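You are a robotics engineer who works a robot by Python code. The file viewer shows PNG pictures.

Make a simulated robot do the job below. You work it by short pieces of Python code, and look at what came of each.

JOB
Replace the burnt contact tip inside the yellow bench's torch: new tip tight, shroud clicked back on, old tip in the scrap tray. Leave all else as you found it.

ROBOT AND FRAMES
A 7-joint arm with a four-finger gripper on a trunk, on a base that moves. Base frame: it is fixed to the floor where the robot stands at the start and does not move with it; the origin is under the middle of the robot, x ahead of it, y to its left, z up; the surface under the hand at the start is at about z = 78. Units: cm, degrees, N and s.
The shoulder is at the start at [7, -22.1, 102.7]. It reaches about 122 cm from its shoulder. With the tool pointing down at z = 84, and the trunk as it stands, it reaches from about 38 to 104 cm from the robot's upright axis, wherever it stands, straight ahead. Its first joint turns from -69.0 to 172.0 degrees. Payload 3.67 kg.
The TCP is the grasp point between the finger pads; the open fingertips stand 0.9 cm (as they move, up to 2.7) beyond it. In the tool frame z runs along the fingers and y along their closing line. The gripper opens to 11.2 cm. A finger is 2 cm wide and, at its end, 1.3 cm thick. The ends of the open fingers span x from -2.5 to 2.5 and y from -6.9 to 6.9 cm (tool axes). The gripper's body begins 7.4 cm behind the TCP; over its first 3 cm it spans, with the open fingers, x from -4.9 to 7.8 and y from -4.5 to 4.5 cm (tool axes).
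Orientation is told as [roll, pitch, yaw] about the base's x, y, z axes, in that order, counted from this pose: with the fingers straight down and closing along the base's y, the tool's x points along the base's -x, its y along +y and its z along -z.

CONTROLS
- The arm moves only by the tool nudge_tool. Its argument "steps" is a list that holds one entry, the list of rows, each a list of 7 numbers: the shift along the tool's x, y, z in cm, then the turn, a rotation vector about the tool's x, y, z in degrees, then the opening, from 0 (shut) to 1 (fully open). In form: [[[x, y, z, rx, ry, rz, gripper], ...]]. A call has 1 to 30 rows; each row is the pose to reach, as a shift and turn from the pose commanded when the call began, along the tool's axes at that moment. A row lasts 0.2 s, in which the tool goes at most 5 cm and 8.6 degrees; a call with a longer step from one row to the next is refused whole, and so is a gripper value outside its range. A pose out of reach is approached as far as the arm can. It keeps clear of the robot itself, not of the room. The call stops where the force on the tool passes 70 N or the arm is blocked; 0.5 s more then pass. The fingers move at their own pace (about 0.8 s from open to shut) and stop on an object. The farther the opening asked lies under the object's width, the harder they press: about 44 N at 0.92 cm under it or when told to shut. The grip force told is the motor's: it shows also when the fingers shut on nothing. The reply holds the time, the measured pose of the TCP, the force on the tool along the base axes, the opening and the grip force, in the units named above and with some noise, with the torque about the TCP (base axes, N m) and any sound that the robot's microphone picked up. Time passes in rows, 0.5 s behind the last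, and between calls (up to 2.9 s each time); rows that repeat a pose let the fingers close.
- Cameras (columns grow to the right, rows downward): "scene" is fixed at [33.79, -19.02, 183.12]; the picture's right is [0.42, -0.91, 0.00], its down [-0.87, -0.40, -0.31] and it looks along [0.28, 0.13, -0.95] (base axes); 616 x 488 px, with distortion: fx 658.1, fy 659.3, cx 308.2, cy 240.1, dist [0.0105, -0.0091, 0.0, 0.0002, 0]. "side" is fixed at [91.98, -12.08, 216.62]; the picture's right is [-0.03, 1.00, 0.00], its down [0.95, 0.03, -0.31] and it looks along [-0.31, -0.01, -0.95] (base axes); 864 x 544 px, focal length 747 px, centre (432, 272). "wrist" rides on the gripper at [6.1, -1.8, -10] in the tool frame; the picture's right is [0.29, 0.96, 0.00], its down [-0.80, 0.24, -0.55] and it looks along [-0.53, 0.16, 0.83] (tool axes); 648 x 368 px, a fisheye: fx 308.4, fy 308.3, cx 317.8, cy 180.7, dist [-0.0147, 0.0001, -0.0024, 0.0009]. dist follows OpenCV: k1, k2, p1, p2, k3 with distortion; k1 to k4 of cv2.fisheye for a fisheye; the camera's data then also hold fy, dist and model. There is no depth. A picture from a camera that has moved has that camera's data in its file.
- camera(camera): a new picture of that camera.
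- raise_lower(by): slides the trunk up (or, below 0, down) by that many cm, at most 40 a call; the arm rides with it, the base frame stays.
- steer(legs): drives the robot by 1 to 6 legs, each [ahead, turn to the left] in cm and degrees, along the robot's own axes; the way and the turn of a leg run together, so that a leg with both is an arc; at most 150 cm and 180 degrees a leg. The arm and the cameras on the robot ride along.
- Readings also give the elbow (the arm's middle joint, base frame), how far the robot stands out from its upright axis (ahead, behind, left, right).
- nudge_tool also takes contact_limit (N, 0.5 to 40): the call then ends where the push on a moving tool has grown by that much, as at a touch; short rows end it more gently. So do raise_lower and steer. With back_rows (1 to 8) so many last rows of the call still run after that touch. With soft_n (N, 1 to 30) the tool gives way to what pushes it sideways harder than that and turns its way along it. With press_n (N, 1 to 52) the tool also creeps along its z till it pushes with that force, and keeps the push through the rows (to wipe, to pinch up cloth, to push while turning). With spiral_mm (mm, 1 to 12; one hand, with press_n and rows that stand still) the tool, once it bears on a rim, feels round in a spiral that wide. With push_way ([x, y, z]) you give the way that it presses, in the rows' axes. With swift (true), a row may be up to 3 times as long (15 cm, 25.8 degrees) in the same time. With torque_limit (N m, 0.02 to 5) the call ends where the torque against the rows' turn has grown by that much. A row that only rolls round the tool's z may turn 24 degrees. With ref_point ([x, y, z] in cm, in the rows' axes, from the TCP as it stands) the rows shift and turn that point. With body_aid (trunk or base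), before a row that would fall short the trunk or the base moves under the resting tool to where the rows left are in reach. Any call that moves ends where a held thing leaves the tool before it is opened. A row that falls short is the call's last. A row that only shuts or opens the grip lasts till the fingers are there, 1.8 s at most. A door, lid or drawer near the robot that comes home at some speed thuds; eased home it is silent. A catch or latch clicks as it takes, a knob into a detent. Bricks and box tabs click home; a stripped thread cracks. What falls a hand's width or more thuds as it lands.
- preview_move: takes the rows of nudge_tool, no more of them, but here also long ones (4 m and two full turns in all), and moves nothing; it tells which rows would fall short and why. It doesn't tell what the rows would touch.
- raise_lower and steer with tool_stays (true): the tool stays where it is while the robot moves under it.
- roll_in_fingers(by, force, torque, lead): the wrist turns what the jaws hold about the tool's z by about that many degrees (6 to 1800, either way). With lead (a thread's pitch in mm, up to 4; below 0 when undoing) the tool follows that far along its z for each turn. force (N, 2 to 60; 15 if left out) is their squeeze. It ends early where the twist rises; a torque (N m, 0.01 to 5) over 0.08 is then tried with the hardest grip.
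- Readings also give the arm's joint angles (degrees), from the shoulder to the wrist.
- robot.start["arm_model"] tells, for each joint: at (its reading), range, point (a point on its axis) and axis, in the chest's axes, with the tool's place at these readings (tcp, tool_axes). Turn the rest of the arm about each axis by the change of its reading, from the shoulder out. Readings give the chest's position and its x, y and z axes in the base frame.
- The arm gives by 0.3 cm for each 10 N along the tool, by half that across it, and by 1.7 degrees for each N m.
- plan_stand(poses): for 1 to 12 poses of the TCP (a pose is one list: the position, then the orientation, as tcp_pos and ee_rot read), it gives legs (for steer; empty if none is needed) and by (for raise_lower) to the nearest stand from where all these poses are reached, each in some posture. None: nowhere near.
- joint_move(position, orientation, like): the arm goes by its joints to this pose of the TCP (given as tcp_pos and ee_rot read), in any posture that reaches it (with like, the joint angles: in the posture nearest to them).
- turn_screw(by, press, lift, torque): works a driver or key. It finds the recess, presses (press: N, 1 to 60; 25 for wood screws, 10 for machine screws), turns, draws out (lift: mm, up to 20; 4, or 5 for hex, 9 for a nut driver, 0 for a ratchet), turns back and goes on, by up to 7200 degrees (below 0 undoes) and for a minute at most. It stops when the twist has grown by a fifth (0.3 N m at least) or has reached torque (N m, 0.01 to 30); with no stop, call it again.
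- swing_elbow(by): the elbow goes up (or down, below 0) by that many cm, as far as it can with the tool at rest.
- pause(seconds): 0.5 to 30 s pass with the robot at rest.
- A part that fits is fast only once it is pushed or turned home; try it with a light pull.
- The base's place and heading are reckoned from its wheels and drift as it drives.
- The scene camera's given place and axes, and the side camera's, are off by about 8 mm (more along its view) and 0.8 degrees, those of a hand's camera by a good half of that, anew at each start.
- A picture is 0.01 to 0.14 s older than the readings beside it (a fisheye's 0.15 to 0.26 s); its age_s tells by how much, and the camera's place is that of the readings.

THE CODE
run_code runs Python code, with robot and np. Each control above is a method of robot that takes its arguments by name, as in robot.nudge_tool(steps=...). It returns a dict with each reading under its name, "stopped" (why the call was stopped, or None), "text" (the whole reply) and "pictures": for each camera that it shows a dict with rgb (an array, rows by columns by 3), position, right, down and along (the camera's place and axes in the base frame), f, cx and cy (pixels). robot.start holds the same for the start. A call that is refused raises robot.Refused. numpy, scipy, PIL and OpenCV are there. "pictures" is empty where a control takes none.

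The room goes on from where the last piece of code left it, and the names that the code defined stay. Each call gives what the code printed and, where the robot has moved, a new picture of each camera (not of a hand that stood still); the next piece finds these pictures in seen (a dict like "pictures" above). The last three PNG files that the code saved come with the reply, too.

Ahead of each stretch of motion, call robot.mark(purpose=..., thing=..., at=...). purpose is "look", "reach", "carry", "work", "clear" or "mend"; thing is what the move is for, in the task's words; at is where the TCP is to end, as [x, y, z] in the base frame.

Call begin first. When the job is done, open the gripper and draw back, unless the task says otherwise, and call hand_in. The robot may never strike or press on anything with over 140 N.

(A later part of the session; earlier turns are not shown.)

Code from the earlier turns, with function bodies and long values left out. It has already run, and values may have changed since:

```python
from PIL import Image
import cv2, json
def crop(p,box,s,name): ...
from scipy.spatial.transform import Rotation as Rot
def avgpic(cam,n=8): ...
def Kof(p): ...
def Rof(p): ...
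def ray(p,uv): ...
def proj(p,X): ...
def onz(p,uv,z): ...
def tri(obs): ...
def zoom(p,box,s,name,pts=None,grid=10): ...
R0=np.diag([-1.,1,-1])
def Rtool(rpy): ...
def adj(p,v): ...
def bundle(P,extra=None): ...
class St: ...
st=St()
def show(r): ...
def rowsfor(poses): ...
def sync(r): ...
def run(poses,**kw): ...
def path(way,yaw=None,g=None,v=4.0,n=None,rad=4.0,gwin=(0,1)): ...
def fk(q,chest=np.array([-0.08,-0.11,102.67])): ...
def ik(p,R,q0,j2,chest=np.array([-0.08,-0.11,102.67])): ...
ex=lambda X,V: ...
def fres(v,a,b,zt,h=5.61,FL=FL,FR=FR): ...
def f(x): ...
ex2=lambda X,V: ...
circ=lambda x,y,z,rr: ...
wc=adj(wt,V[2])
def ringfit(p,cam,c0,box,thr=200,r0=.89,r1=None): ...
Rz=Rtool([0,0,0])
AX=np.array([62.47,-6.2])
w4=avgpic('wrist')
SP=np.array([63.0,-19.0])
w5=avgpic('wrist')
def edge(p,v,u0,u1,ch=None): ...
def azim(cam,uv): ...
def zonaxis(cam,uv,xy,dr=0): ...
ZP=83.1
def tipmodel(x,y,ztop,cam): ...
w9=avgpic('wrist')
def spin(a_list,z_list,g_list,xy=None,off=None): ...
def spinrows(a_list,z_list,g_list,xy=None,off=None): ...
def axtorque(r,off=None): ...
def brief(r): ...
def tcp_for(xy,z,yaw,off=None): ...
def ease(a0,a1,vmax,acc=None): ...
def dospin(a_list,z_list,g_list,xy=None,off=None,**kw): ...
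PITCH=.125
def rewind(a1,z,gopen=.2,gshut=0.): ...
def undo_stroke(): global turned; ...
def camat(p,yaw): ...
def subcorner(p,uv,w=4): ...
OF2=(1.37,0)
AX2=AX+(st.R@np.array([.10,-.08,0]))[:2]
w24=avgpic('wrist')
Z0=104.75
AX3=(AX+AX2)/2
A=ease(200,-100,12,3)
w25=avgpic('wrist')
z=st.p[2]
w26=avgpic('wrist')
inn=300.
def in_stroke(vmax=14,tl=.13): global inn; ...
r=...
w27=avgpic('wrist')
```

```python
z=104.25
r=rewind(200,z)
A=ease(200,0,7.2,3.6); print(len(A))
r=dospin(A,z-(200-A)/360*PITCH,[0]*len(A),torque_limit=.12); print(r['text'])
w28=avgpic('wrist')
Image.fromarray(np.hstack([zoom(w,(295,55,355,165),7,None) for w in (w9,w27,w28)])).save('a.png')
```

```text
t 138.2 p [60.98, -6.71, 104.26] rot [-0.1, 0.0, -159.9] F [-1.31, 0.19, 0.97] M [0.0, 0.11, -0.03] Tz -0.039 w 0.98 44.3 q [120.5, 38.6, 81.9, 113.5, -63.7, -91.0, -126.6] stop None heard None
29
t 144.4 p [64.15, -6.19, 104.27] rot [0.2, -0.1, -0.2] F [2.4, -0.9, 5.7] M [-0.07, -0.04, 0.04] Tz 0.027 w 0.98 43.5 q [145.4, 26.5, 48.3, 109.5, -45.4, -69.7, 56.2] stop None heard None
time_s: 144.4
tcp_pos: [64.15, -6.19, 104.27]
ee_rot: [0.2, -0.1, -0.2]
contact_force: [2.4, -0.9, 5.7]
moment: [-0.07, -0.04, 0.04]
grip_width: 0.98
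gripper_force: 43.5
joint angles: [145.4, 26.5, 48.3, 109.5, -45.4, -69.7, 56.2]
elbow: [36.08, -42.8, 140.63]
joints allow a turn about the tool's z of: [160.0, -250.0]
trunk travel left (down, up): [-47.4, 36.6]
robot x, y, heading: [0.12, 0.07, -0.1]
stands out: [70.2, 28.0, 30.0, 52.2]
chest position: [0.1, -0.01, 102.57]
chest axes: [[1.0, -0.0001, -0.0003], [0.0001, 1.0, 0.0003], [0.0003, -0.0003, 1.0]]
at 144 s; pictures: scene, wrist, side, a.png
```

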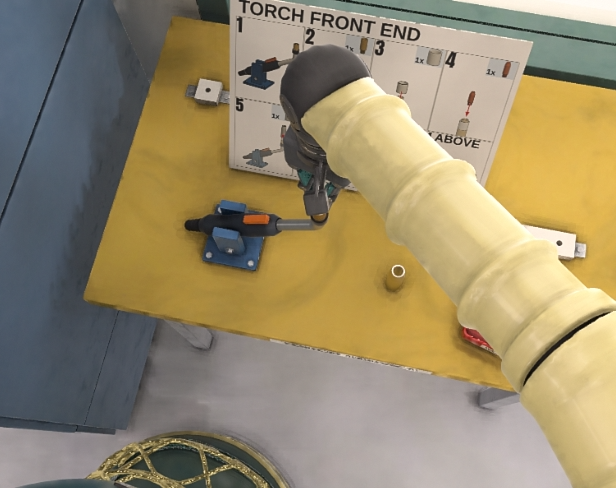

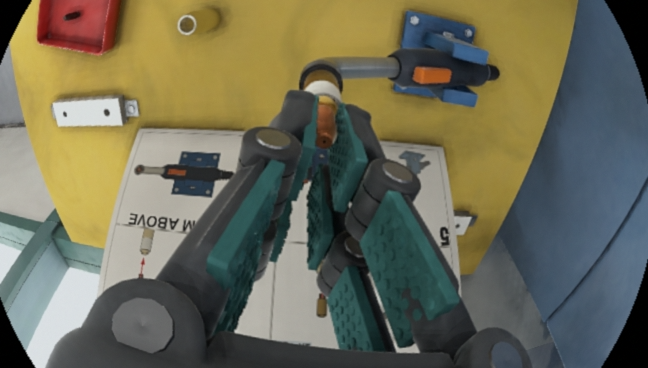

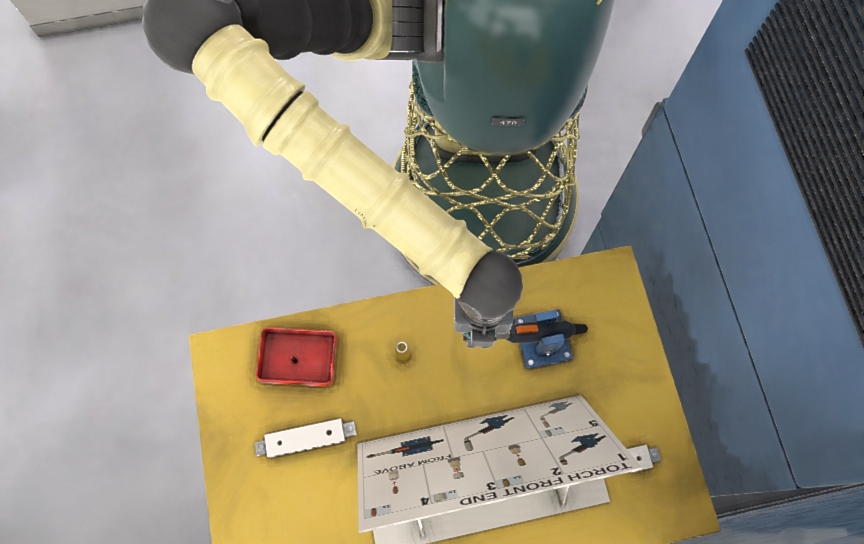

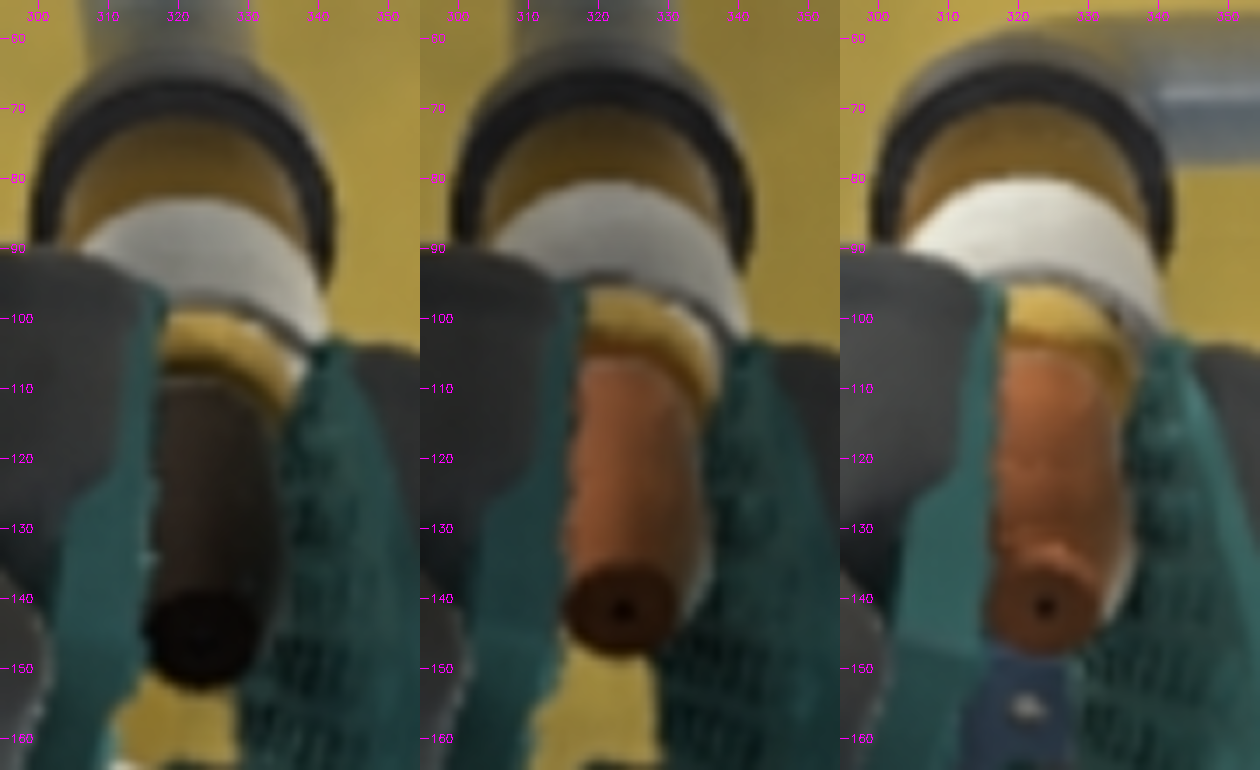

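```python
z=st.p[2]+.08
A=ease(0,-100,4.5,2.3); print(len(A))
r=dospin(A,z+A/360*PITCH,[0]*len(A),torque_limit=.12); print(r['text'])
```

```text
24
t 147.9 p [63.35, -7.58, 104.27] rot [0.2, 0.2, -55.4] F [-0.2, 0.1, 0.2] M [0.0, 0.01, -0.02] Tz -0.022 w 0.98 43.8 q [154.1, 19.9, 36.1, 110.9, -34.4, -62.2, 101.5] stop stopped in row 14: the torque grew by the amount asked; the commanded pose is now the measured one heard None
time_s: 147.9
tcp_pos: [63.35, -7.58, 104.27]
ee_rot: [0.2, 0.2, -55.4]
contact_force: [-0.2, 0.1, 0.2]
moment: [0.0, 0.01, -0.02]
grip_width: 0.98
gripper_force: 43.8
joint angles: [154.1, 19.9, 36.1, 110.9, -34.4, -62.2, 101.5]
elbow: [31.46, -37.97, 146.0]
joints allow a turn about the tool's z of: [110.0, -300.0]
trunk travel left (down, up): [-47.4, 36.6]
robot x, y, heading: [0.12, 0.07, -0.1]
stands out: [70.0, 28.0, 30.0, 46.8]
chest position: [0.08, -0.0, 102.57]
chest axes: [[1.0, 0.0001, -0.0001], [-0.0001, 1.0, 0.0002], [0.0001, -0.0002, 1.0]]
stopped in row 14: the torque grew by the amount asked; the commanded pose is now the measured one
at 148 s; pictures: scene, wrist, side
```

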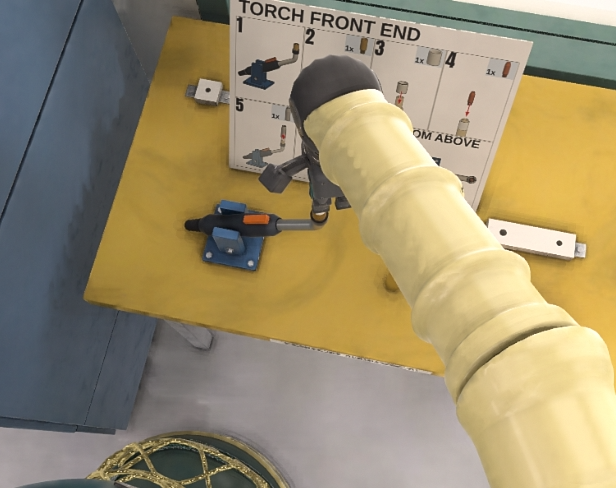

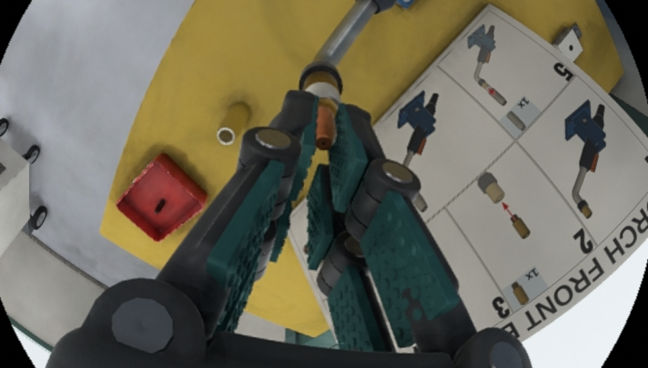

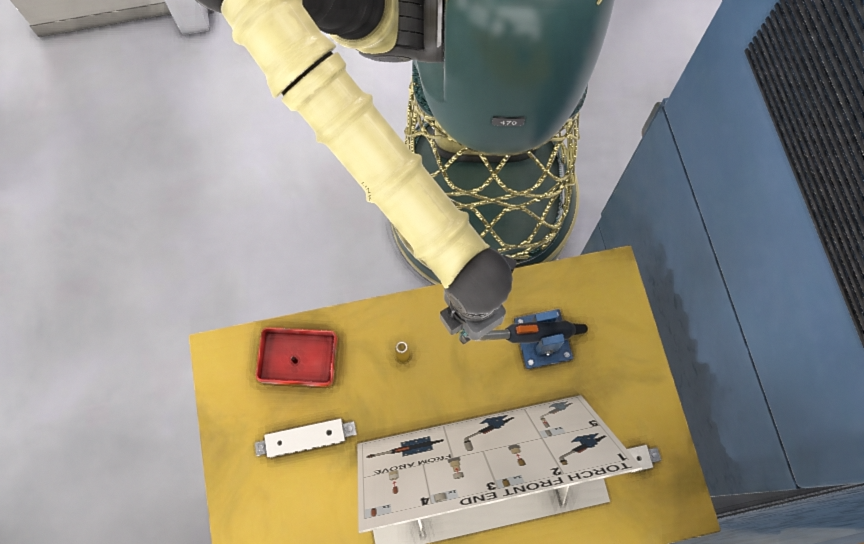

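```python
def nip(d):
    rows=[[0,0,0,0,0,float(a),0] for a in np.linspace(0,d,4)[1:]]
    r=robot.nudge_tool(steps=[rows],ref_point=[1.58,0,0]); st.last=r; st.yaw-=d; brief(r); return r
st.yaw=-55.4
r=nip(4)
```

```text
t 148.6 p [63.1, -7.55, 104.38] rot [0.2, 0.3, -58.8] F [0.0, 0.5, -0.3] M [-0.01, 0.04, 0.12] Tz 0.124 w 0.98 43.5 q [154.7, 19.3, 35.3, 111.0, -33.4, -61.7, 103.9] stop None heard None
at 149 s; pictures: scene, wrist, side
```

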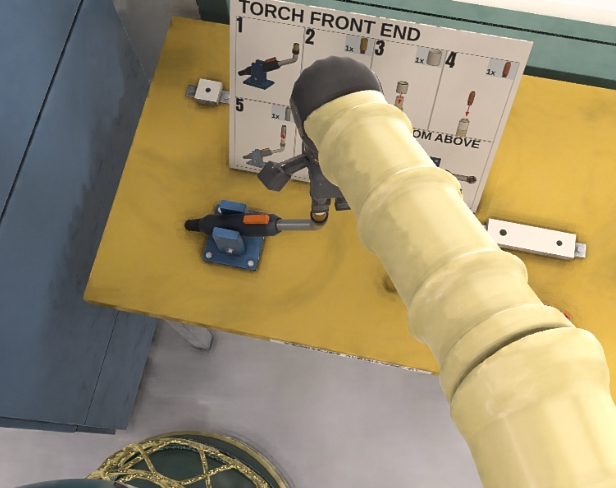

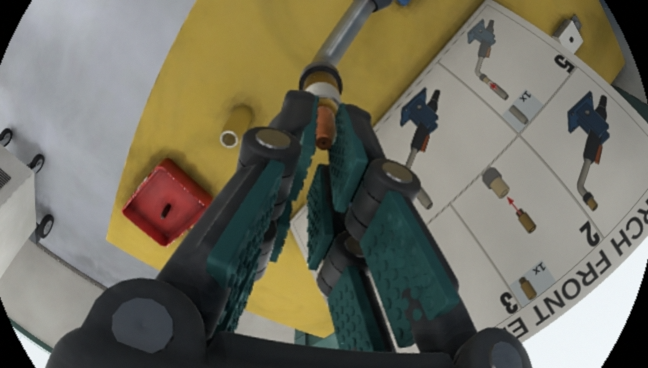

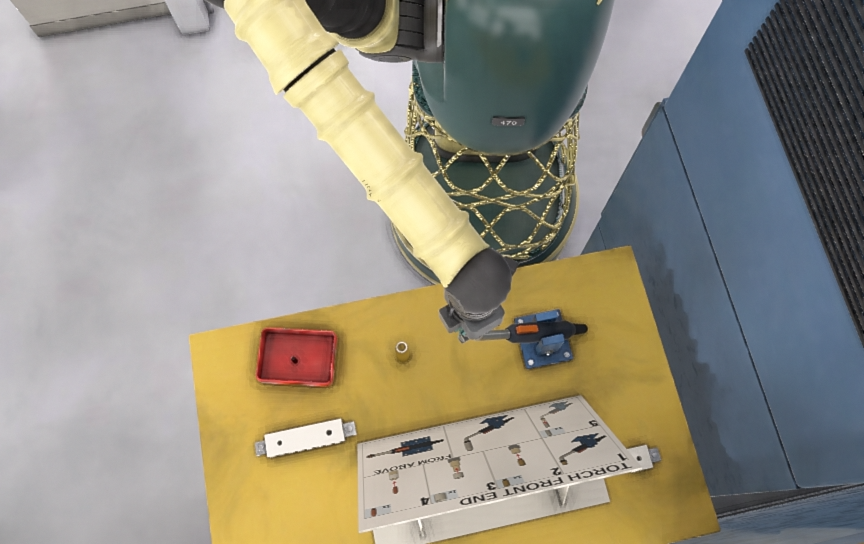

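```python
r=nip(6); print(r['text'])
```

```text
t 149.5 p [63.08, -7.64, 104.31] rot [0.3, 0.3, -65.3] F [1.7, 0.3, 0.7] M [0.02, -0.03, 0.07] Tz 0.095 w 0.98 43.6 q [155.9, 18.0, 33.6, 111.3, -31.7, -60.5, 108.8] stop None heard None
time_s: 149.5
tcp_pos: [63.08, -7.64, 104.31]
ee_rot: [0.3, 0.3, -65.3]
contact_force: [1.7, 0.3, 0.7]
moment: [0.02, -0.03, 0.07]
grip_width: 0.98
gripper_force: 43.6
joint angles: [155.9, 18.0, 33.6, 111.3, -31.7, -60.5, 108.8]
elbow: [30.25, -36.3, 146.97]
joints allow a turn about the tool's z of: [100.0, -310.0]
trunk travel left (down, up): [-47.4, 36.6]
robot x, y, heading: [0.12, 0.07, -0.1]
stands out: [69.7, 28.0, 30.0, 45.1]
chest position: [0.09, 0.01, 102.57]
chest axes: [[1.0, 0.0, -0.0002], [0.0, 1.0, 0.0001], [0.0002, -0.0001, 1.0]]
at 150 s; pictures: scene, wrist, side
```

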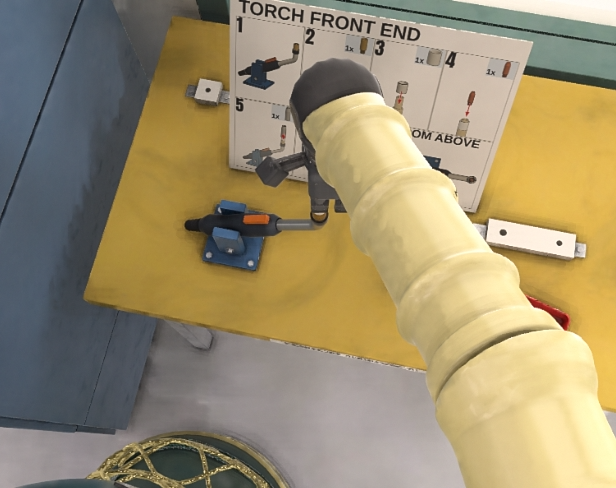

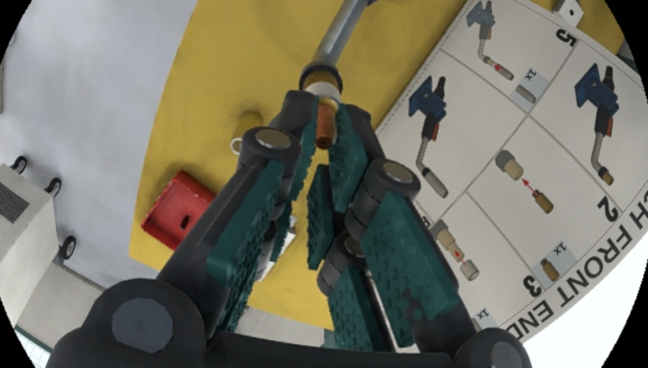

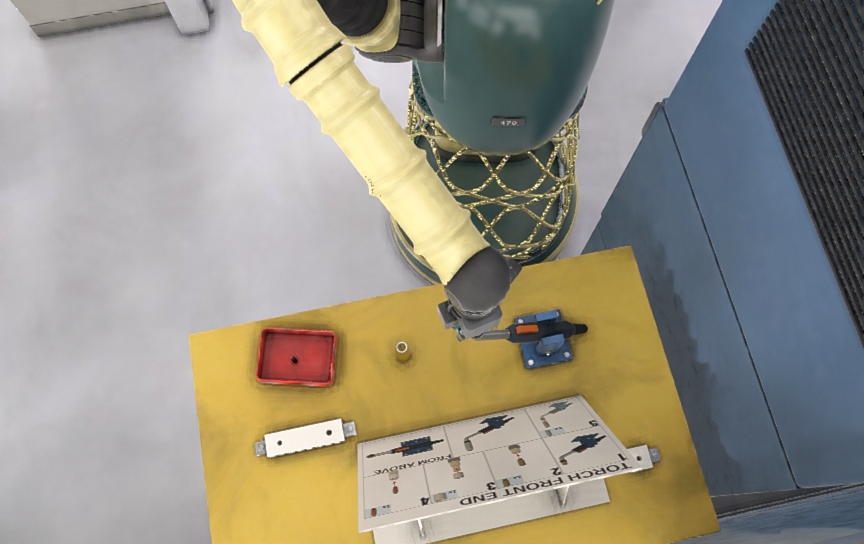

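```python
wa=avgpic('wrist',30)
rows=[[0,0,0,0,0,float(a),0] for a in np.arange(2,25,2)]
r=robot.nudge_tool(steps=[rows],ref_point=[1.58,0,0],torque_limit=.1); st.last=r; brief(r)
wb=avgpic('wrist',30)
def enh(w,box=(310,95,342,155),s=16):
    a=w['rgb'].astype(float); g=a[:,:,0]; hp=g-cv2.GaussianBlur(g,(0,0),2.0)
    return zoom(np.dstack([np.clip(128+hp*10,0,255)]*3).astype(np.uint8),box,s,None)
Image.fromarray(np.hstack([zoom(w,(310,95,342,155),16,None) for w in (wa,wb)])).save('a.png')
Image.fromarray(np.hstack([enh(w) for w in (wa,wb)])).save('b.png')
```

```text
t 153.0 p [62.37, -7.7, 104.3] rot [0.1, 0.4, -89.3] F [2.5, -1.7, 0.8] M [-0.04, -0.06, 0.02] Tz 0.057 w 0.98 43.8 q [159.3, 13.7, 28.7, 112.2, -25.2, -57.5, 127.2] stop None heard None
at 153 s; pictures: scene, wrist, side, a.png, b.png
```

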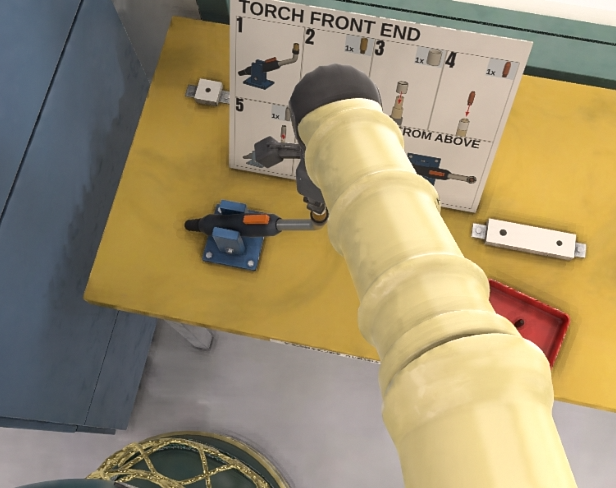

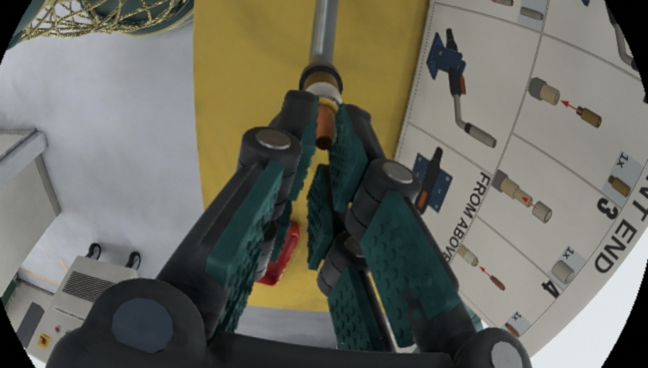

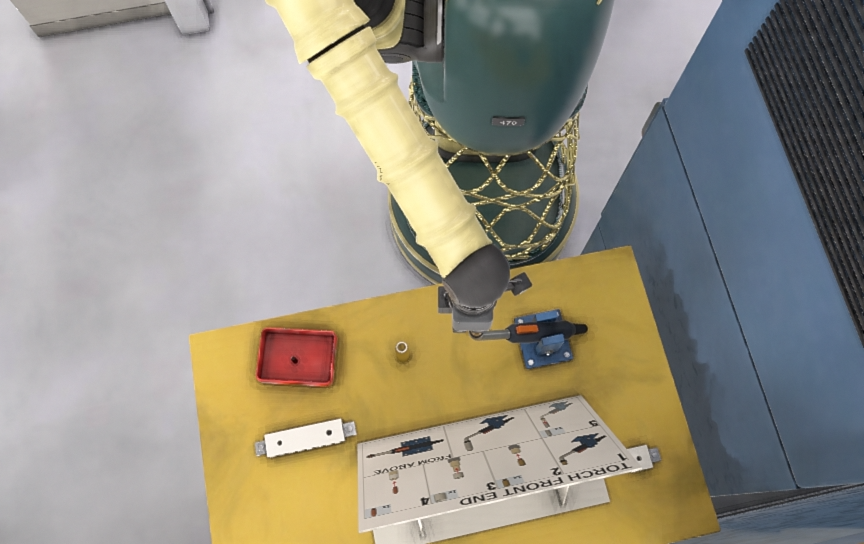

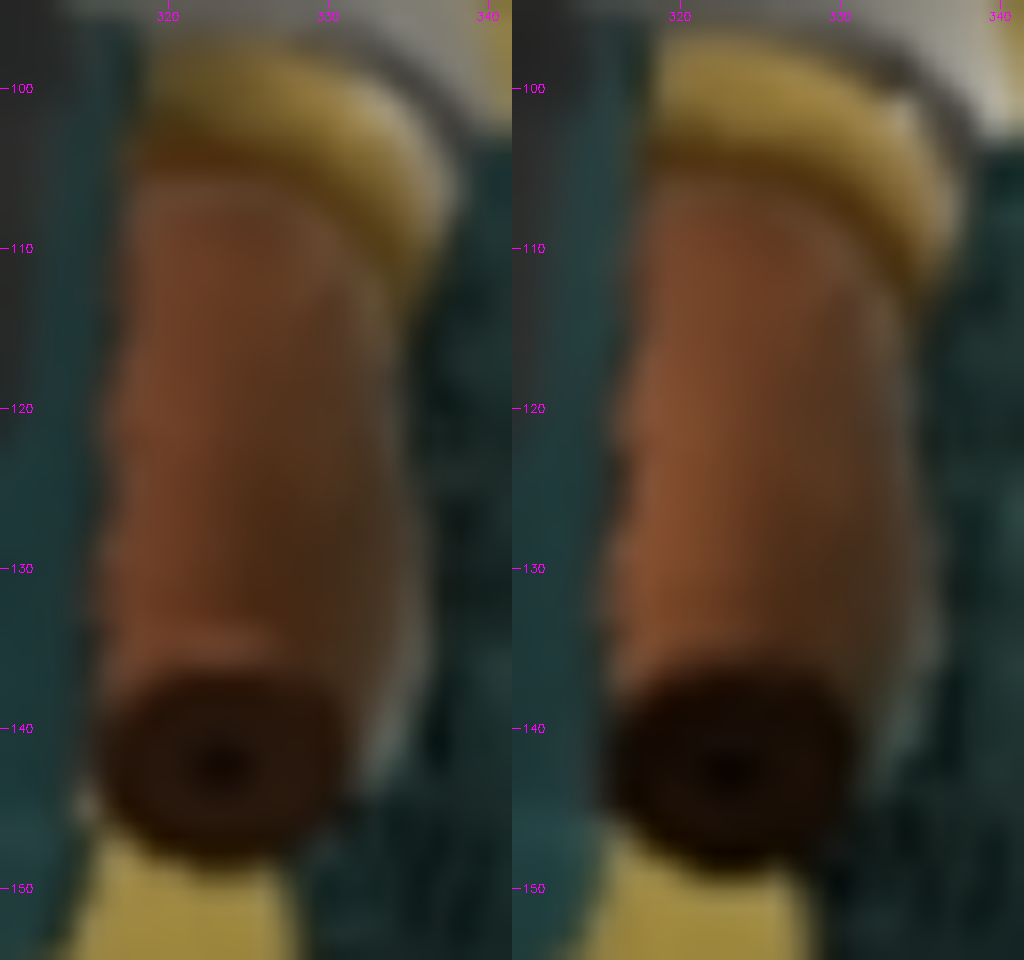

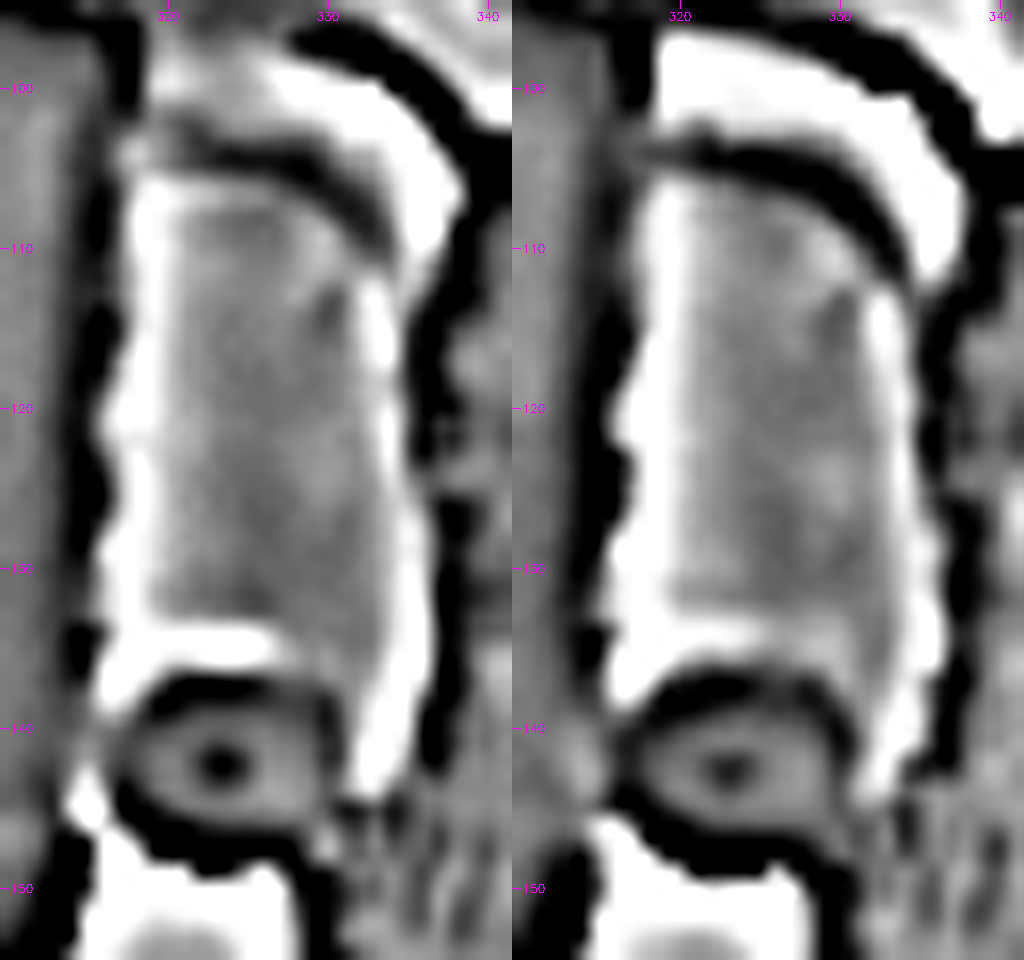

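```python
rows=[[0,0,0,0,0,float(a),0] for a in np.arange(3,31,3)]
r=robot.nudge_tool(steps=[rows],ref_point=[1.52,0,0],torque_limit=.2); st.last=r; brief(r); print(r['text'])
wd=avgpic('wrist',20)
def holec(w,c):
    x0,y0=int(round(c[0]))-3,int(round(c[1]))-3; a=w['rgb'][y0:y0+7,x0:x0+7,0].astype(float); m=np.clip(np.median(a)-a,0,None)**2
    ys,xs=np.mgrid[:7,:7]; return round(x0+(m*xs).sum()/m.sum(),2),round(y0+(m*ys).sum()/m.sum(),2)
print([holec(w,c) for w,c in((w24,(321,147)),(w25,(321,147)),(w26,(321,147)),(w28,(324,141)),(wa,(323,142)),(wb,(323,143)),(wd,(323,143)))])
Image.fromarray(np.hstack([zoom(w,(300,75,350,160),8,None) for w in (w9,wb,wd)])).save('a.png')
```

```text
t 155.6 p [61.83, -7.55, 104.26] rot [-0.1, 0.3, -119.0] F [2.9, 0.0, 0.0] M [-0.09, -0.03, 0.08] Tz 0.118 w 0.98 43.8 q [163.0, 7.3, 23.1, 113.1, -15.9, -54.7, 148.9] stop None heard None
time_s: 155.6
tcp_pos: [61.83, -7.55, 104.26]
ee_rot: [-0.1, 0.3, -119.0]
contact_force: [2.9, 0.0, 0.0]
moment: [-0.09, -0.03, 0.08]
grip_width: 0.98
gripper_force: 43.8
joint angles: [163.0, 7.3, 23.1, 113.1, -15.9, -54.7, 148.9]
elbow: [25.42, -27.29, 151.49]
joints allow a turn about the tool's z of: [50.0, -360.0]
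trunk travel left (down, up): [-47.4, 36.6]
robot x, y, heading: [0.12, 0.07, -0.1]
stands out: [68.5, 28.0, 30.0, 35.0]
chest position: [0.1, 0.03, 102.61]
chest axes: [[1.0, 0.0, -0.0004], [0.0, 1.0, -0.0001], [0.0004, 0.0001, 1.0]]
[(np.float64(321.13), np.float64(147.25)), (np.float64(321.28), np.float64(146.64)), (np.float64(321.26), np.float64(146.5)), (np.float64(323.96), np.float64(141.21)), (np.float64(323.35), np.float64(142.32)), (np.float64(323.06), np.float64(142.62)), (np.float64(323.28), np.float64(142.73))]
at 156 s; pictures: scene, wrist, side, a.png
```

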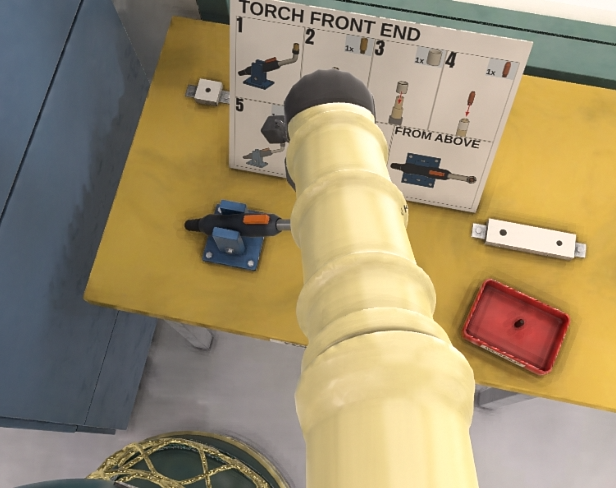

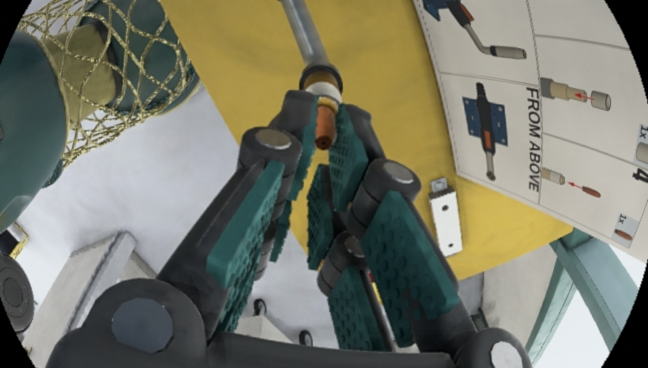

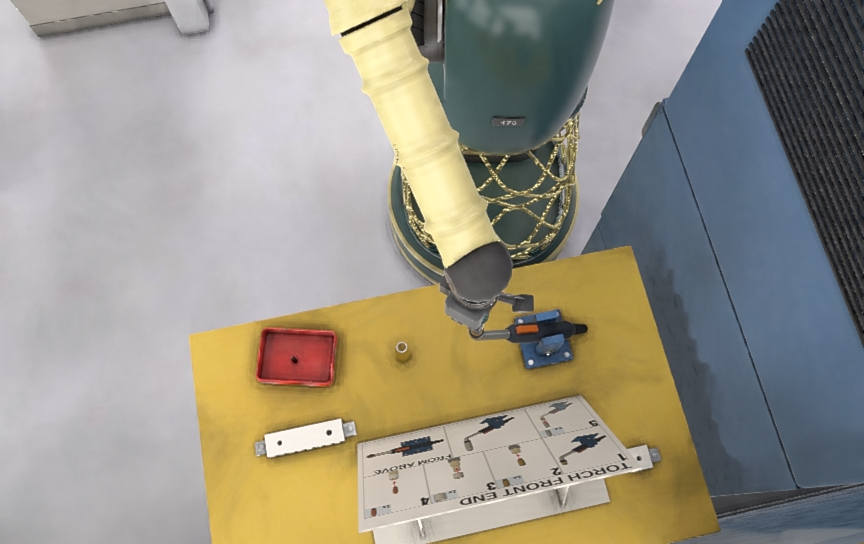

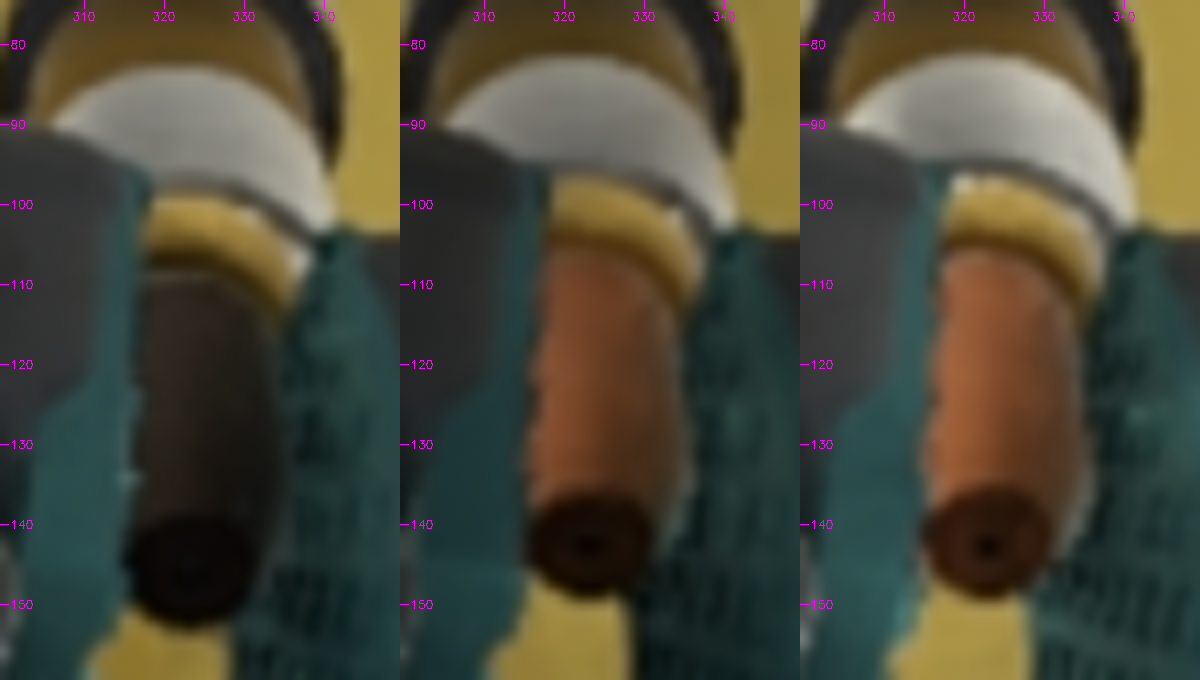

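```python
p=np.array([63.35,-7.58,104.27]); Rm=Rtool([.2,.2,-55.4])
for d,o in((34,1.58),(30,1.52)):
    c=p+Rm@[o,0,0]; Rm=Rm@Rot.from_euler('z',d,degrees=True).as_matrix(); p=c-Rm@[o,0,0]
print(p,Rot.from_matrix(Rm@R0).as_euler('xyz',degrees=True))
st.p=(p+np.array(r['tcp_pos']))/2; st.R=Rm; st.g=0
p0=st.p.copy()
robot.mark(purpose='clear',thing='new contact tip',at=list(map(float,p0+[0,0,3.5])))
r=run([(p0,Rm,.25),(p0+[0,0,.2],Rm,.36),(p0+[0,0,1.2],Rm,.36),(p0+[0,0,2.7],Rm,.36),(p0+[0,0,3.5],Rm,.36)]); brief(r)
w29=avgpic('wrist')
robot.mark(purpose='reach',thing='shroud',at=[*SP,ZP])
q=path([(SP[0],SP[1],108.5),(*SP,88.5)],yaw=0,v=4,rad=7)
pv=robot.preview_move(steps=[rowsfor(q)])['text']; print(len(q),pv)
if 'every row' in pv:
    r=run(q); st.yaw=0.; brief(r)
w30=avgpic('wrist'); print(ringfit(w30,wc,[0,0,3.3],(285,112,340,165),thr=180))
zoom(w29,(280,45,370,135),9,'a.png')
```

```text
[ 61.70726181  -7.66367169 104.26812979] [-9.20859698e-02  2.67432371e-01 -1.19400564e+02]
t 157.4 p [61.7, -7.49, 107.84] rot [-0.1, 0.2, -119.4] F [0.3, -0.2, -0.5] M [0.01, 0.02, -0.02] Tz -0.015 w 4.05 0.0 q [164.8, 7.9, 23.7, 110.9, -15.3, -58.8, 148.9] stop None heard None
23 every row is in reach
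t 162.6 p [62.94, -18.94, 88.55] rot [0.2, 0.0, 0.1] F [-0.2, 0.2, 0.4] M [0.02, -0.01, 0.01] Tz 0.013 w 4.05 0.0 q [142.3, 35.2, 33.5, 119.8, -58.9, -56.9, 53.8] stop None heard None
(array([-0.178, -0.063,  3.21 ]), 434, array([-0.1 ,  0.09]))
at 163 s; pictures: scene, wrist, side, a.png
```

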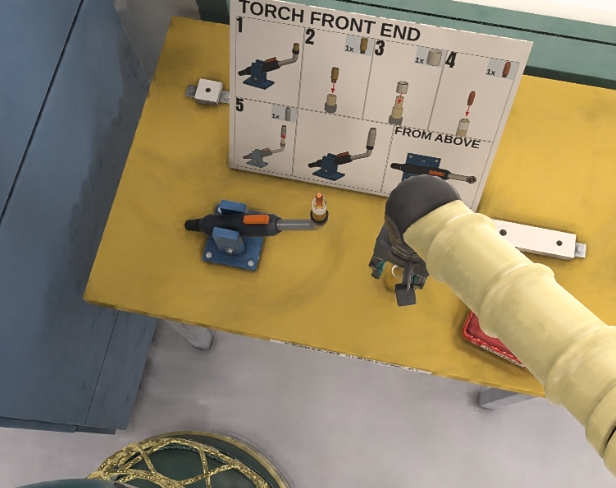

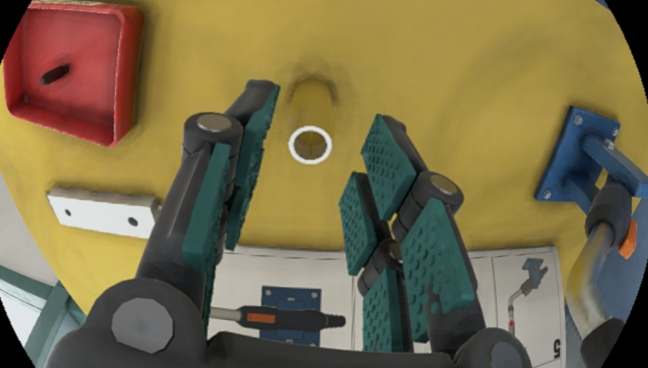

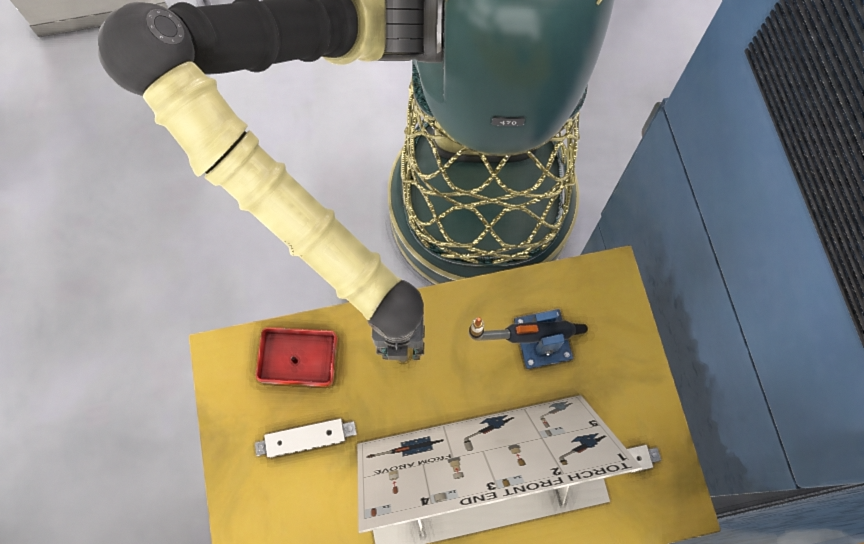

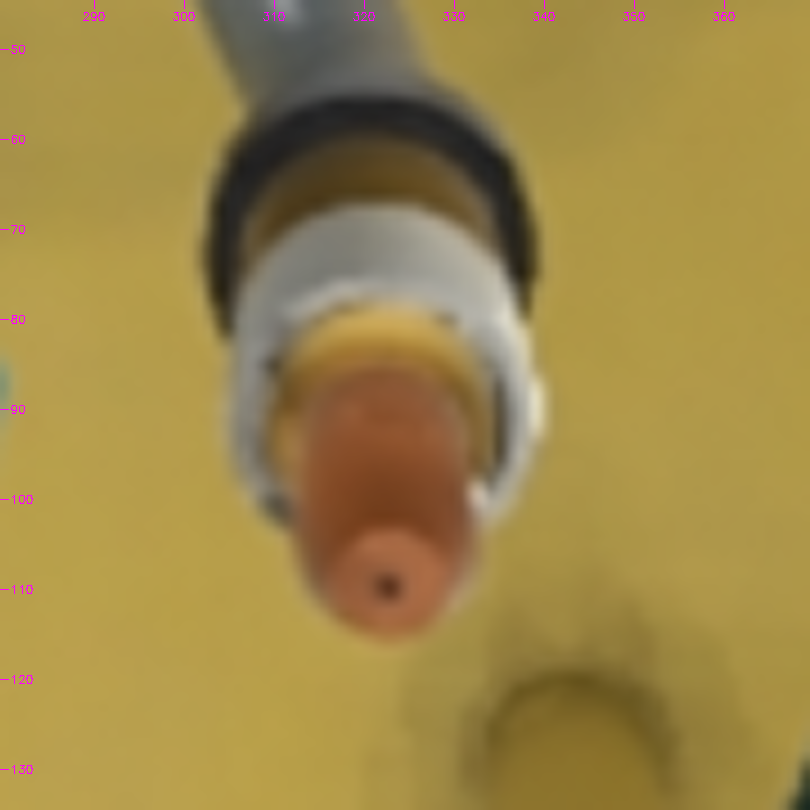

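```python
tg=np.array([SP[0]+.06,SP[1]-.09,83.12])
q=path([tg],v=2.2); q=[(p,R_,.36) for p,R_,g in q]+[(tg,Rz,.27),(tg,Rz,.2),(tg,Rz,.1),(tg,Rz,.1)]
r=run(q); brief(r)
w31=avgpic('wrist'); print(ringfit(w31,wc,[0,0,-2],(270,192,348,252),thr=150))
Image.fromarray(np.hstack([zoom(w,(260,85,365,260),5,None) for w in (w5,w31)])).save('a.png')
```

```text
t 165.0 p [62.95, -18.97, 83.17] rot [0.3, 0.0, 0.0] F [0.45, -0.14, 0.6] M [-0.01, -0.01, -0.01] Tz -0.012 w 2.19 41.6 q [138.5, 33.7, 31.2, 120.5, -62.7, -51.6, 56.0] stop None heard None
(array([-0.102,  0.063, -2.138]), 701, array([-0.1 ,  0.09]))
at 165 s; pictures: scene, wrist, side, a.png
```

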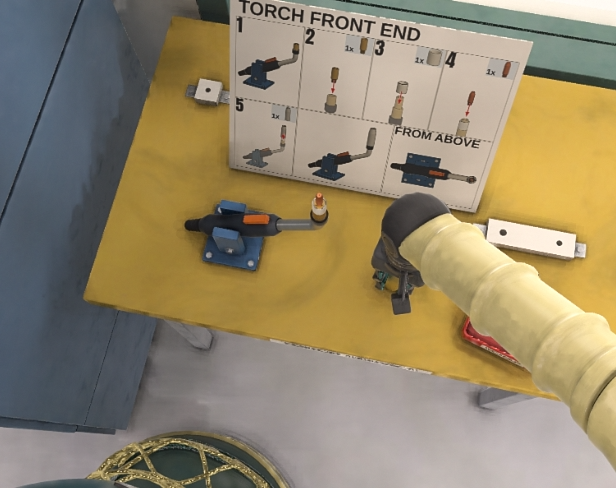

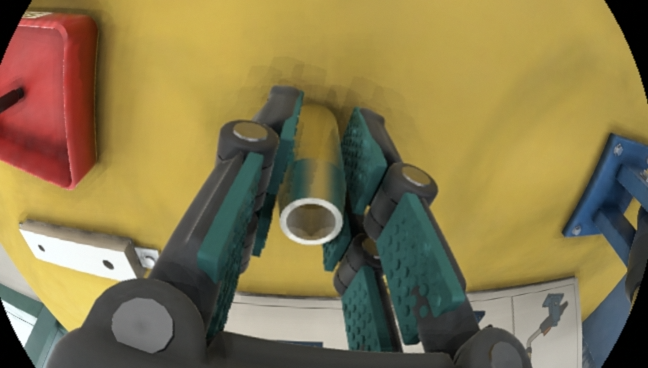

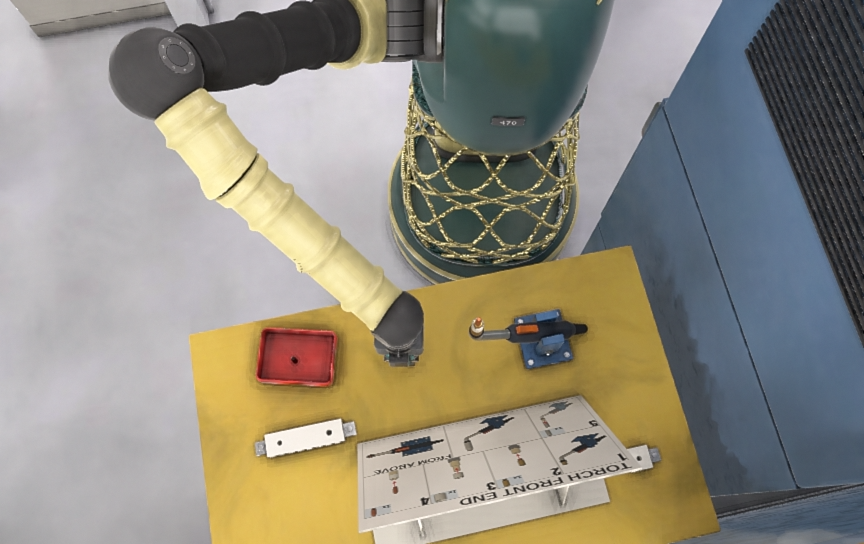

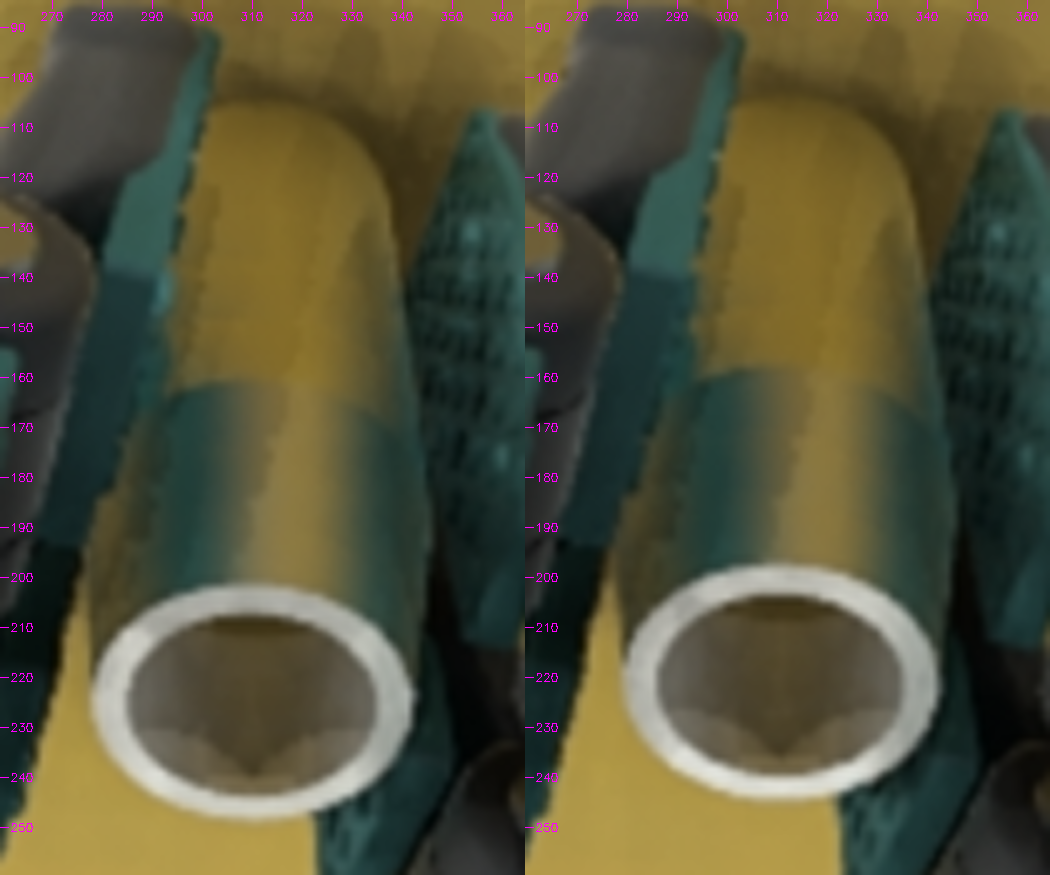

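```python
st.R=Rtool([.25,0,0])
robot.mark(purpose='carry',thing='shroud',at=[*AX,110.8])
q=path([(63,-19,112.5),(*AX,112),(*AX,110.8)],yaw=0,v=4,rad=6)
print([p[0].round(1).tolist() for p in q[-8:]])
pv=robot.preview_move(steps=[rowsfor(q)])['text']; print(len(q),pv)
if 'every row' in pv:
    r=run(q); brief(r)
w32=avgpic('wrist')
Image.fromarray(np.hstack([zoom(w,(285,45,345,125),10,None) for w in (w4,w32)])).save('a.png')
```

```text
[[63.0, -19.0, 107.2], [63.0, -17.8, 110.6], [62.8, -14.8, 112.2], [62.7, -11.8, 112.2], [62.6, -9.2, 112.1], [62.5, -7.2, 111.8], [62.5, -6.2, 111.3], [62.5, -6.2, 110.8]]
16 every row is in reach
t 168.6 p [62.36, -6.02, 110.85] rot [-0.2, 0.3, 0.1] F [-0.3, -0.3, -1.5] M [0.04, 0.01, -0.01] Tz -0.014 w 2.19 40.9 q [151.6, 24.9, 47.2, 107.3, -38.9, -73.8, 52.4] stop None heard None
at 169 s; pictures: scene, wrist, side, a.png
```

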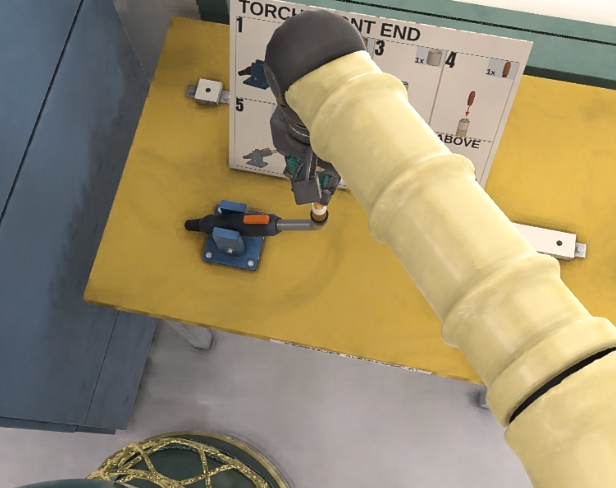

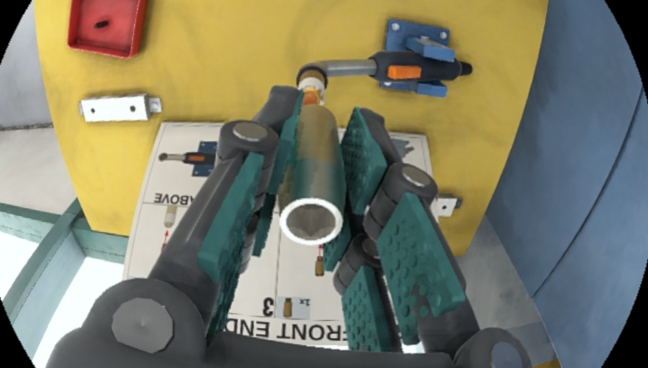

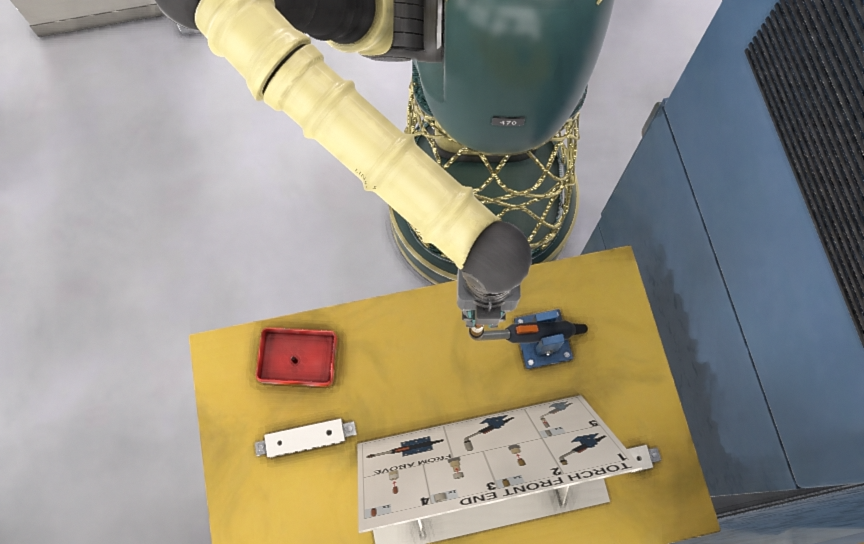

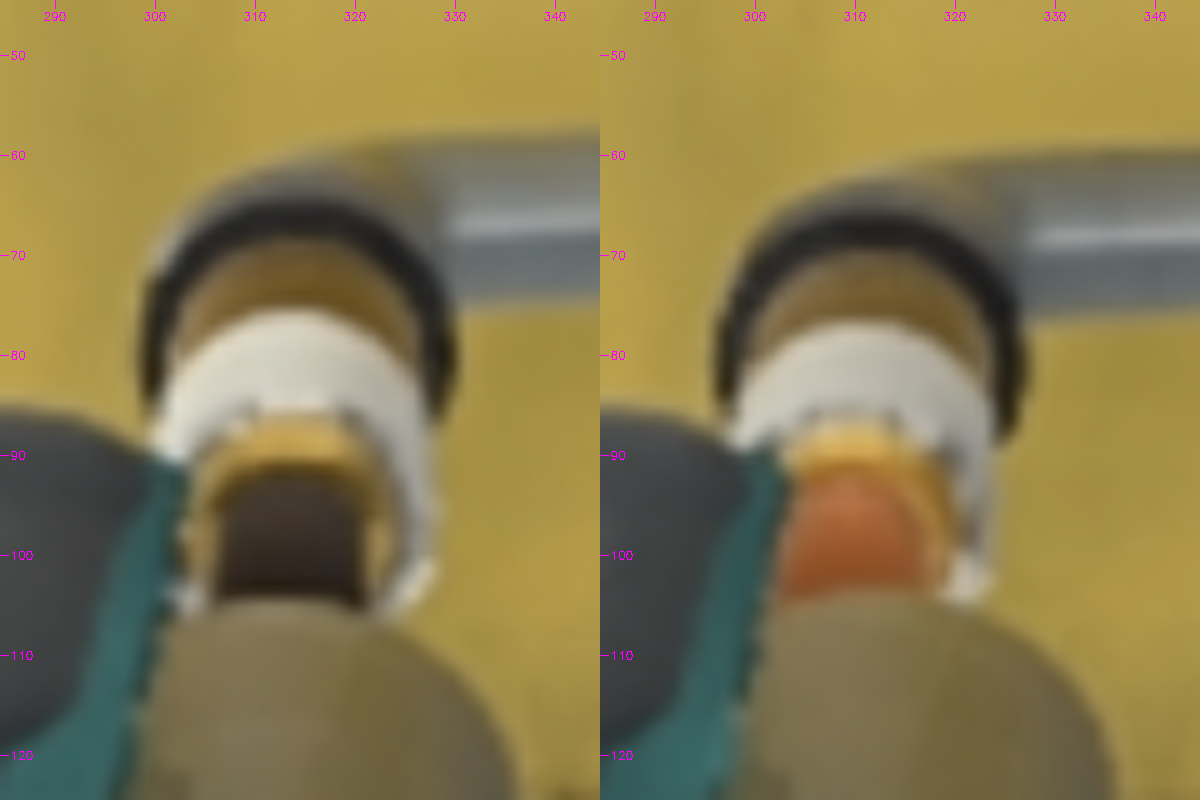

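```python
print(onz(wc,(314.3,79.7),14.3).round(2),onz(wc,(311.4,80.9),14.4).round(2),onz(wc,(313.7,97.6),9.5).round(2),onz(wc,(310,98.2),9.6).round(2))
AX4=AX+np.array([.10,-.22]); Rc=Rtool([.08,-.15,0])
robot.mark(purpose='carry',thing='shroud',at=[*AX4,107.3])
q=[(np.array([*(AX+(AX4-AX)*min(1,(i+1)/2)),z]),Rc,.1) for i,z in enumerate([110.6,110.2,109.7,109.2,108.7,108.2,107.8,107.5])]
r=run(q,contact_limit=4); brief(r)
w33=avgpic('wrist')
zoom(w33,(280,50,355,135),10,'a.png',pts=proj(wc,circ(-.06,.03,107.6-96.5,1.25)))
```

```text
[-5.00e-02  1.00e-02  1.43e+01] [-0.23 -0.17 14.4 ] [ 0.05 -0.01  9.5 ] [-0.09 -0.22  9.6 ]
t 170.5 p [62.51, -6.25, 107.39] rot [0.0, -0.3, 0.1] F [-0.2, -0.8, -0.7] M [0.04, -0.03, -0.02] Tz -0.032 w 2.19 40.9 q [150.4, 25.1, 46.0, 109.8, -40.9, -70.1, 53.5] stop None heard None
at 171 s; pictures: scene, wrist, side, a.png
```

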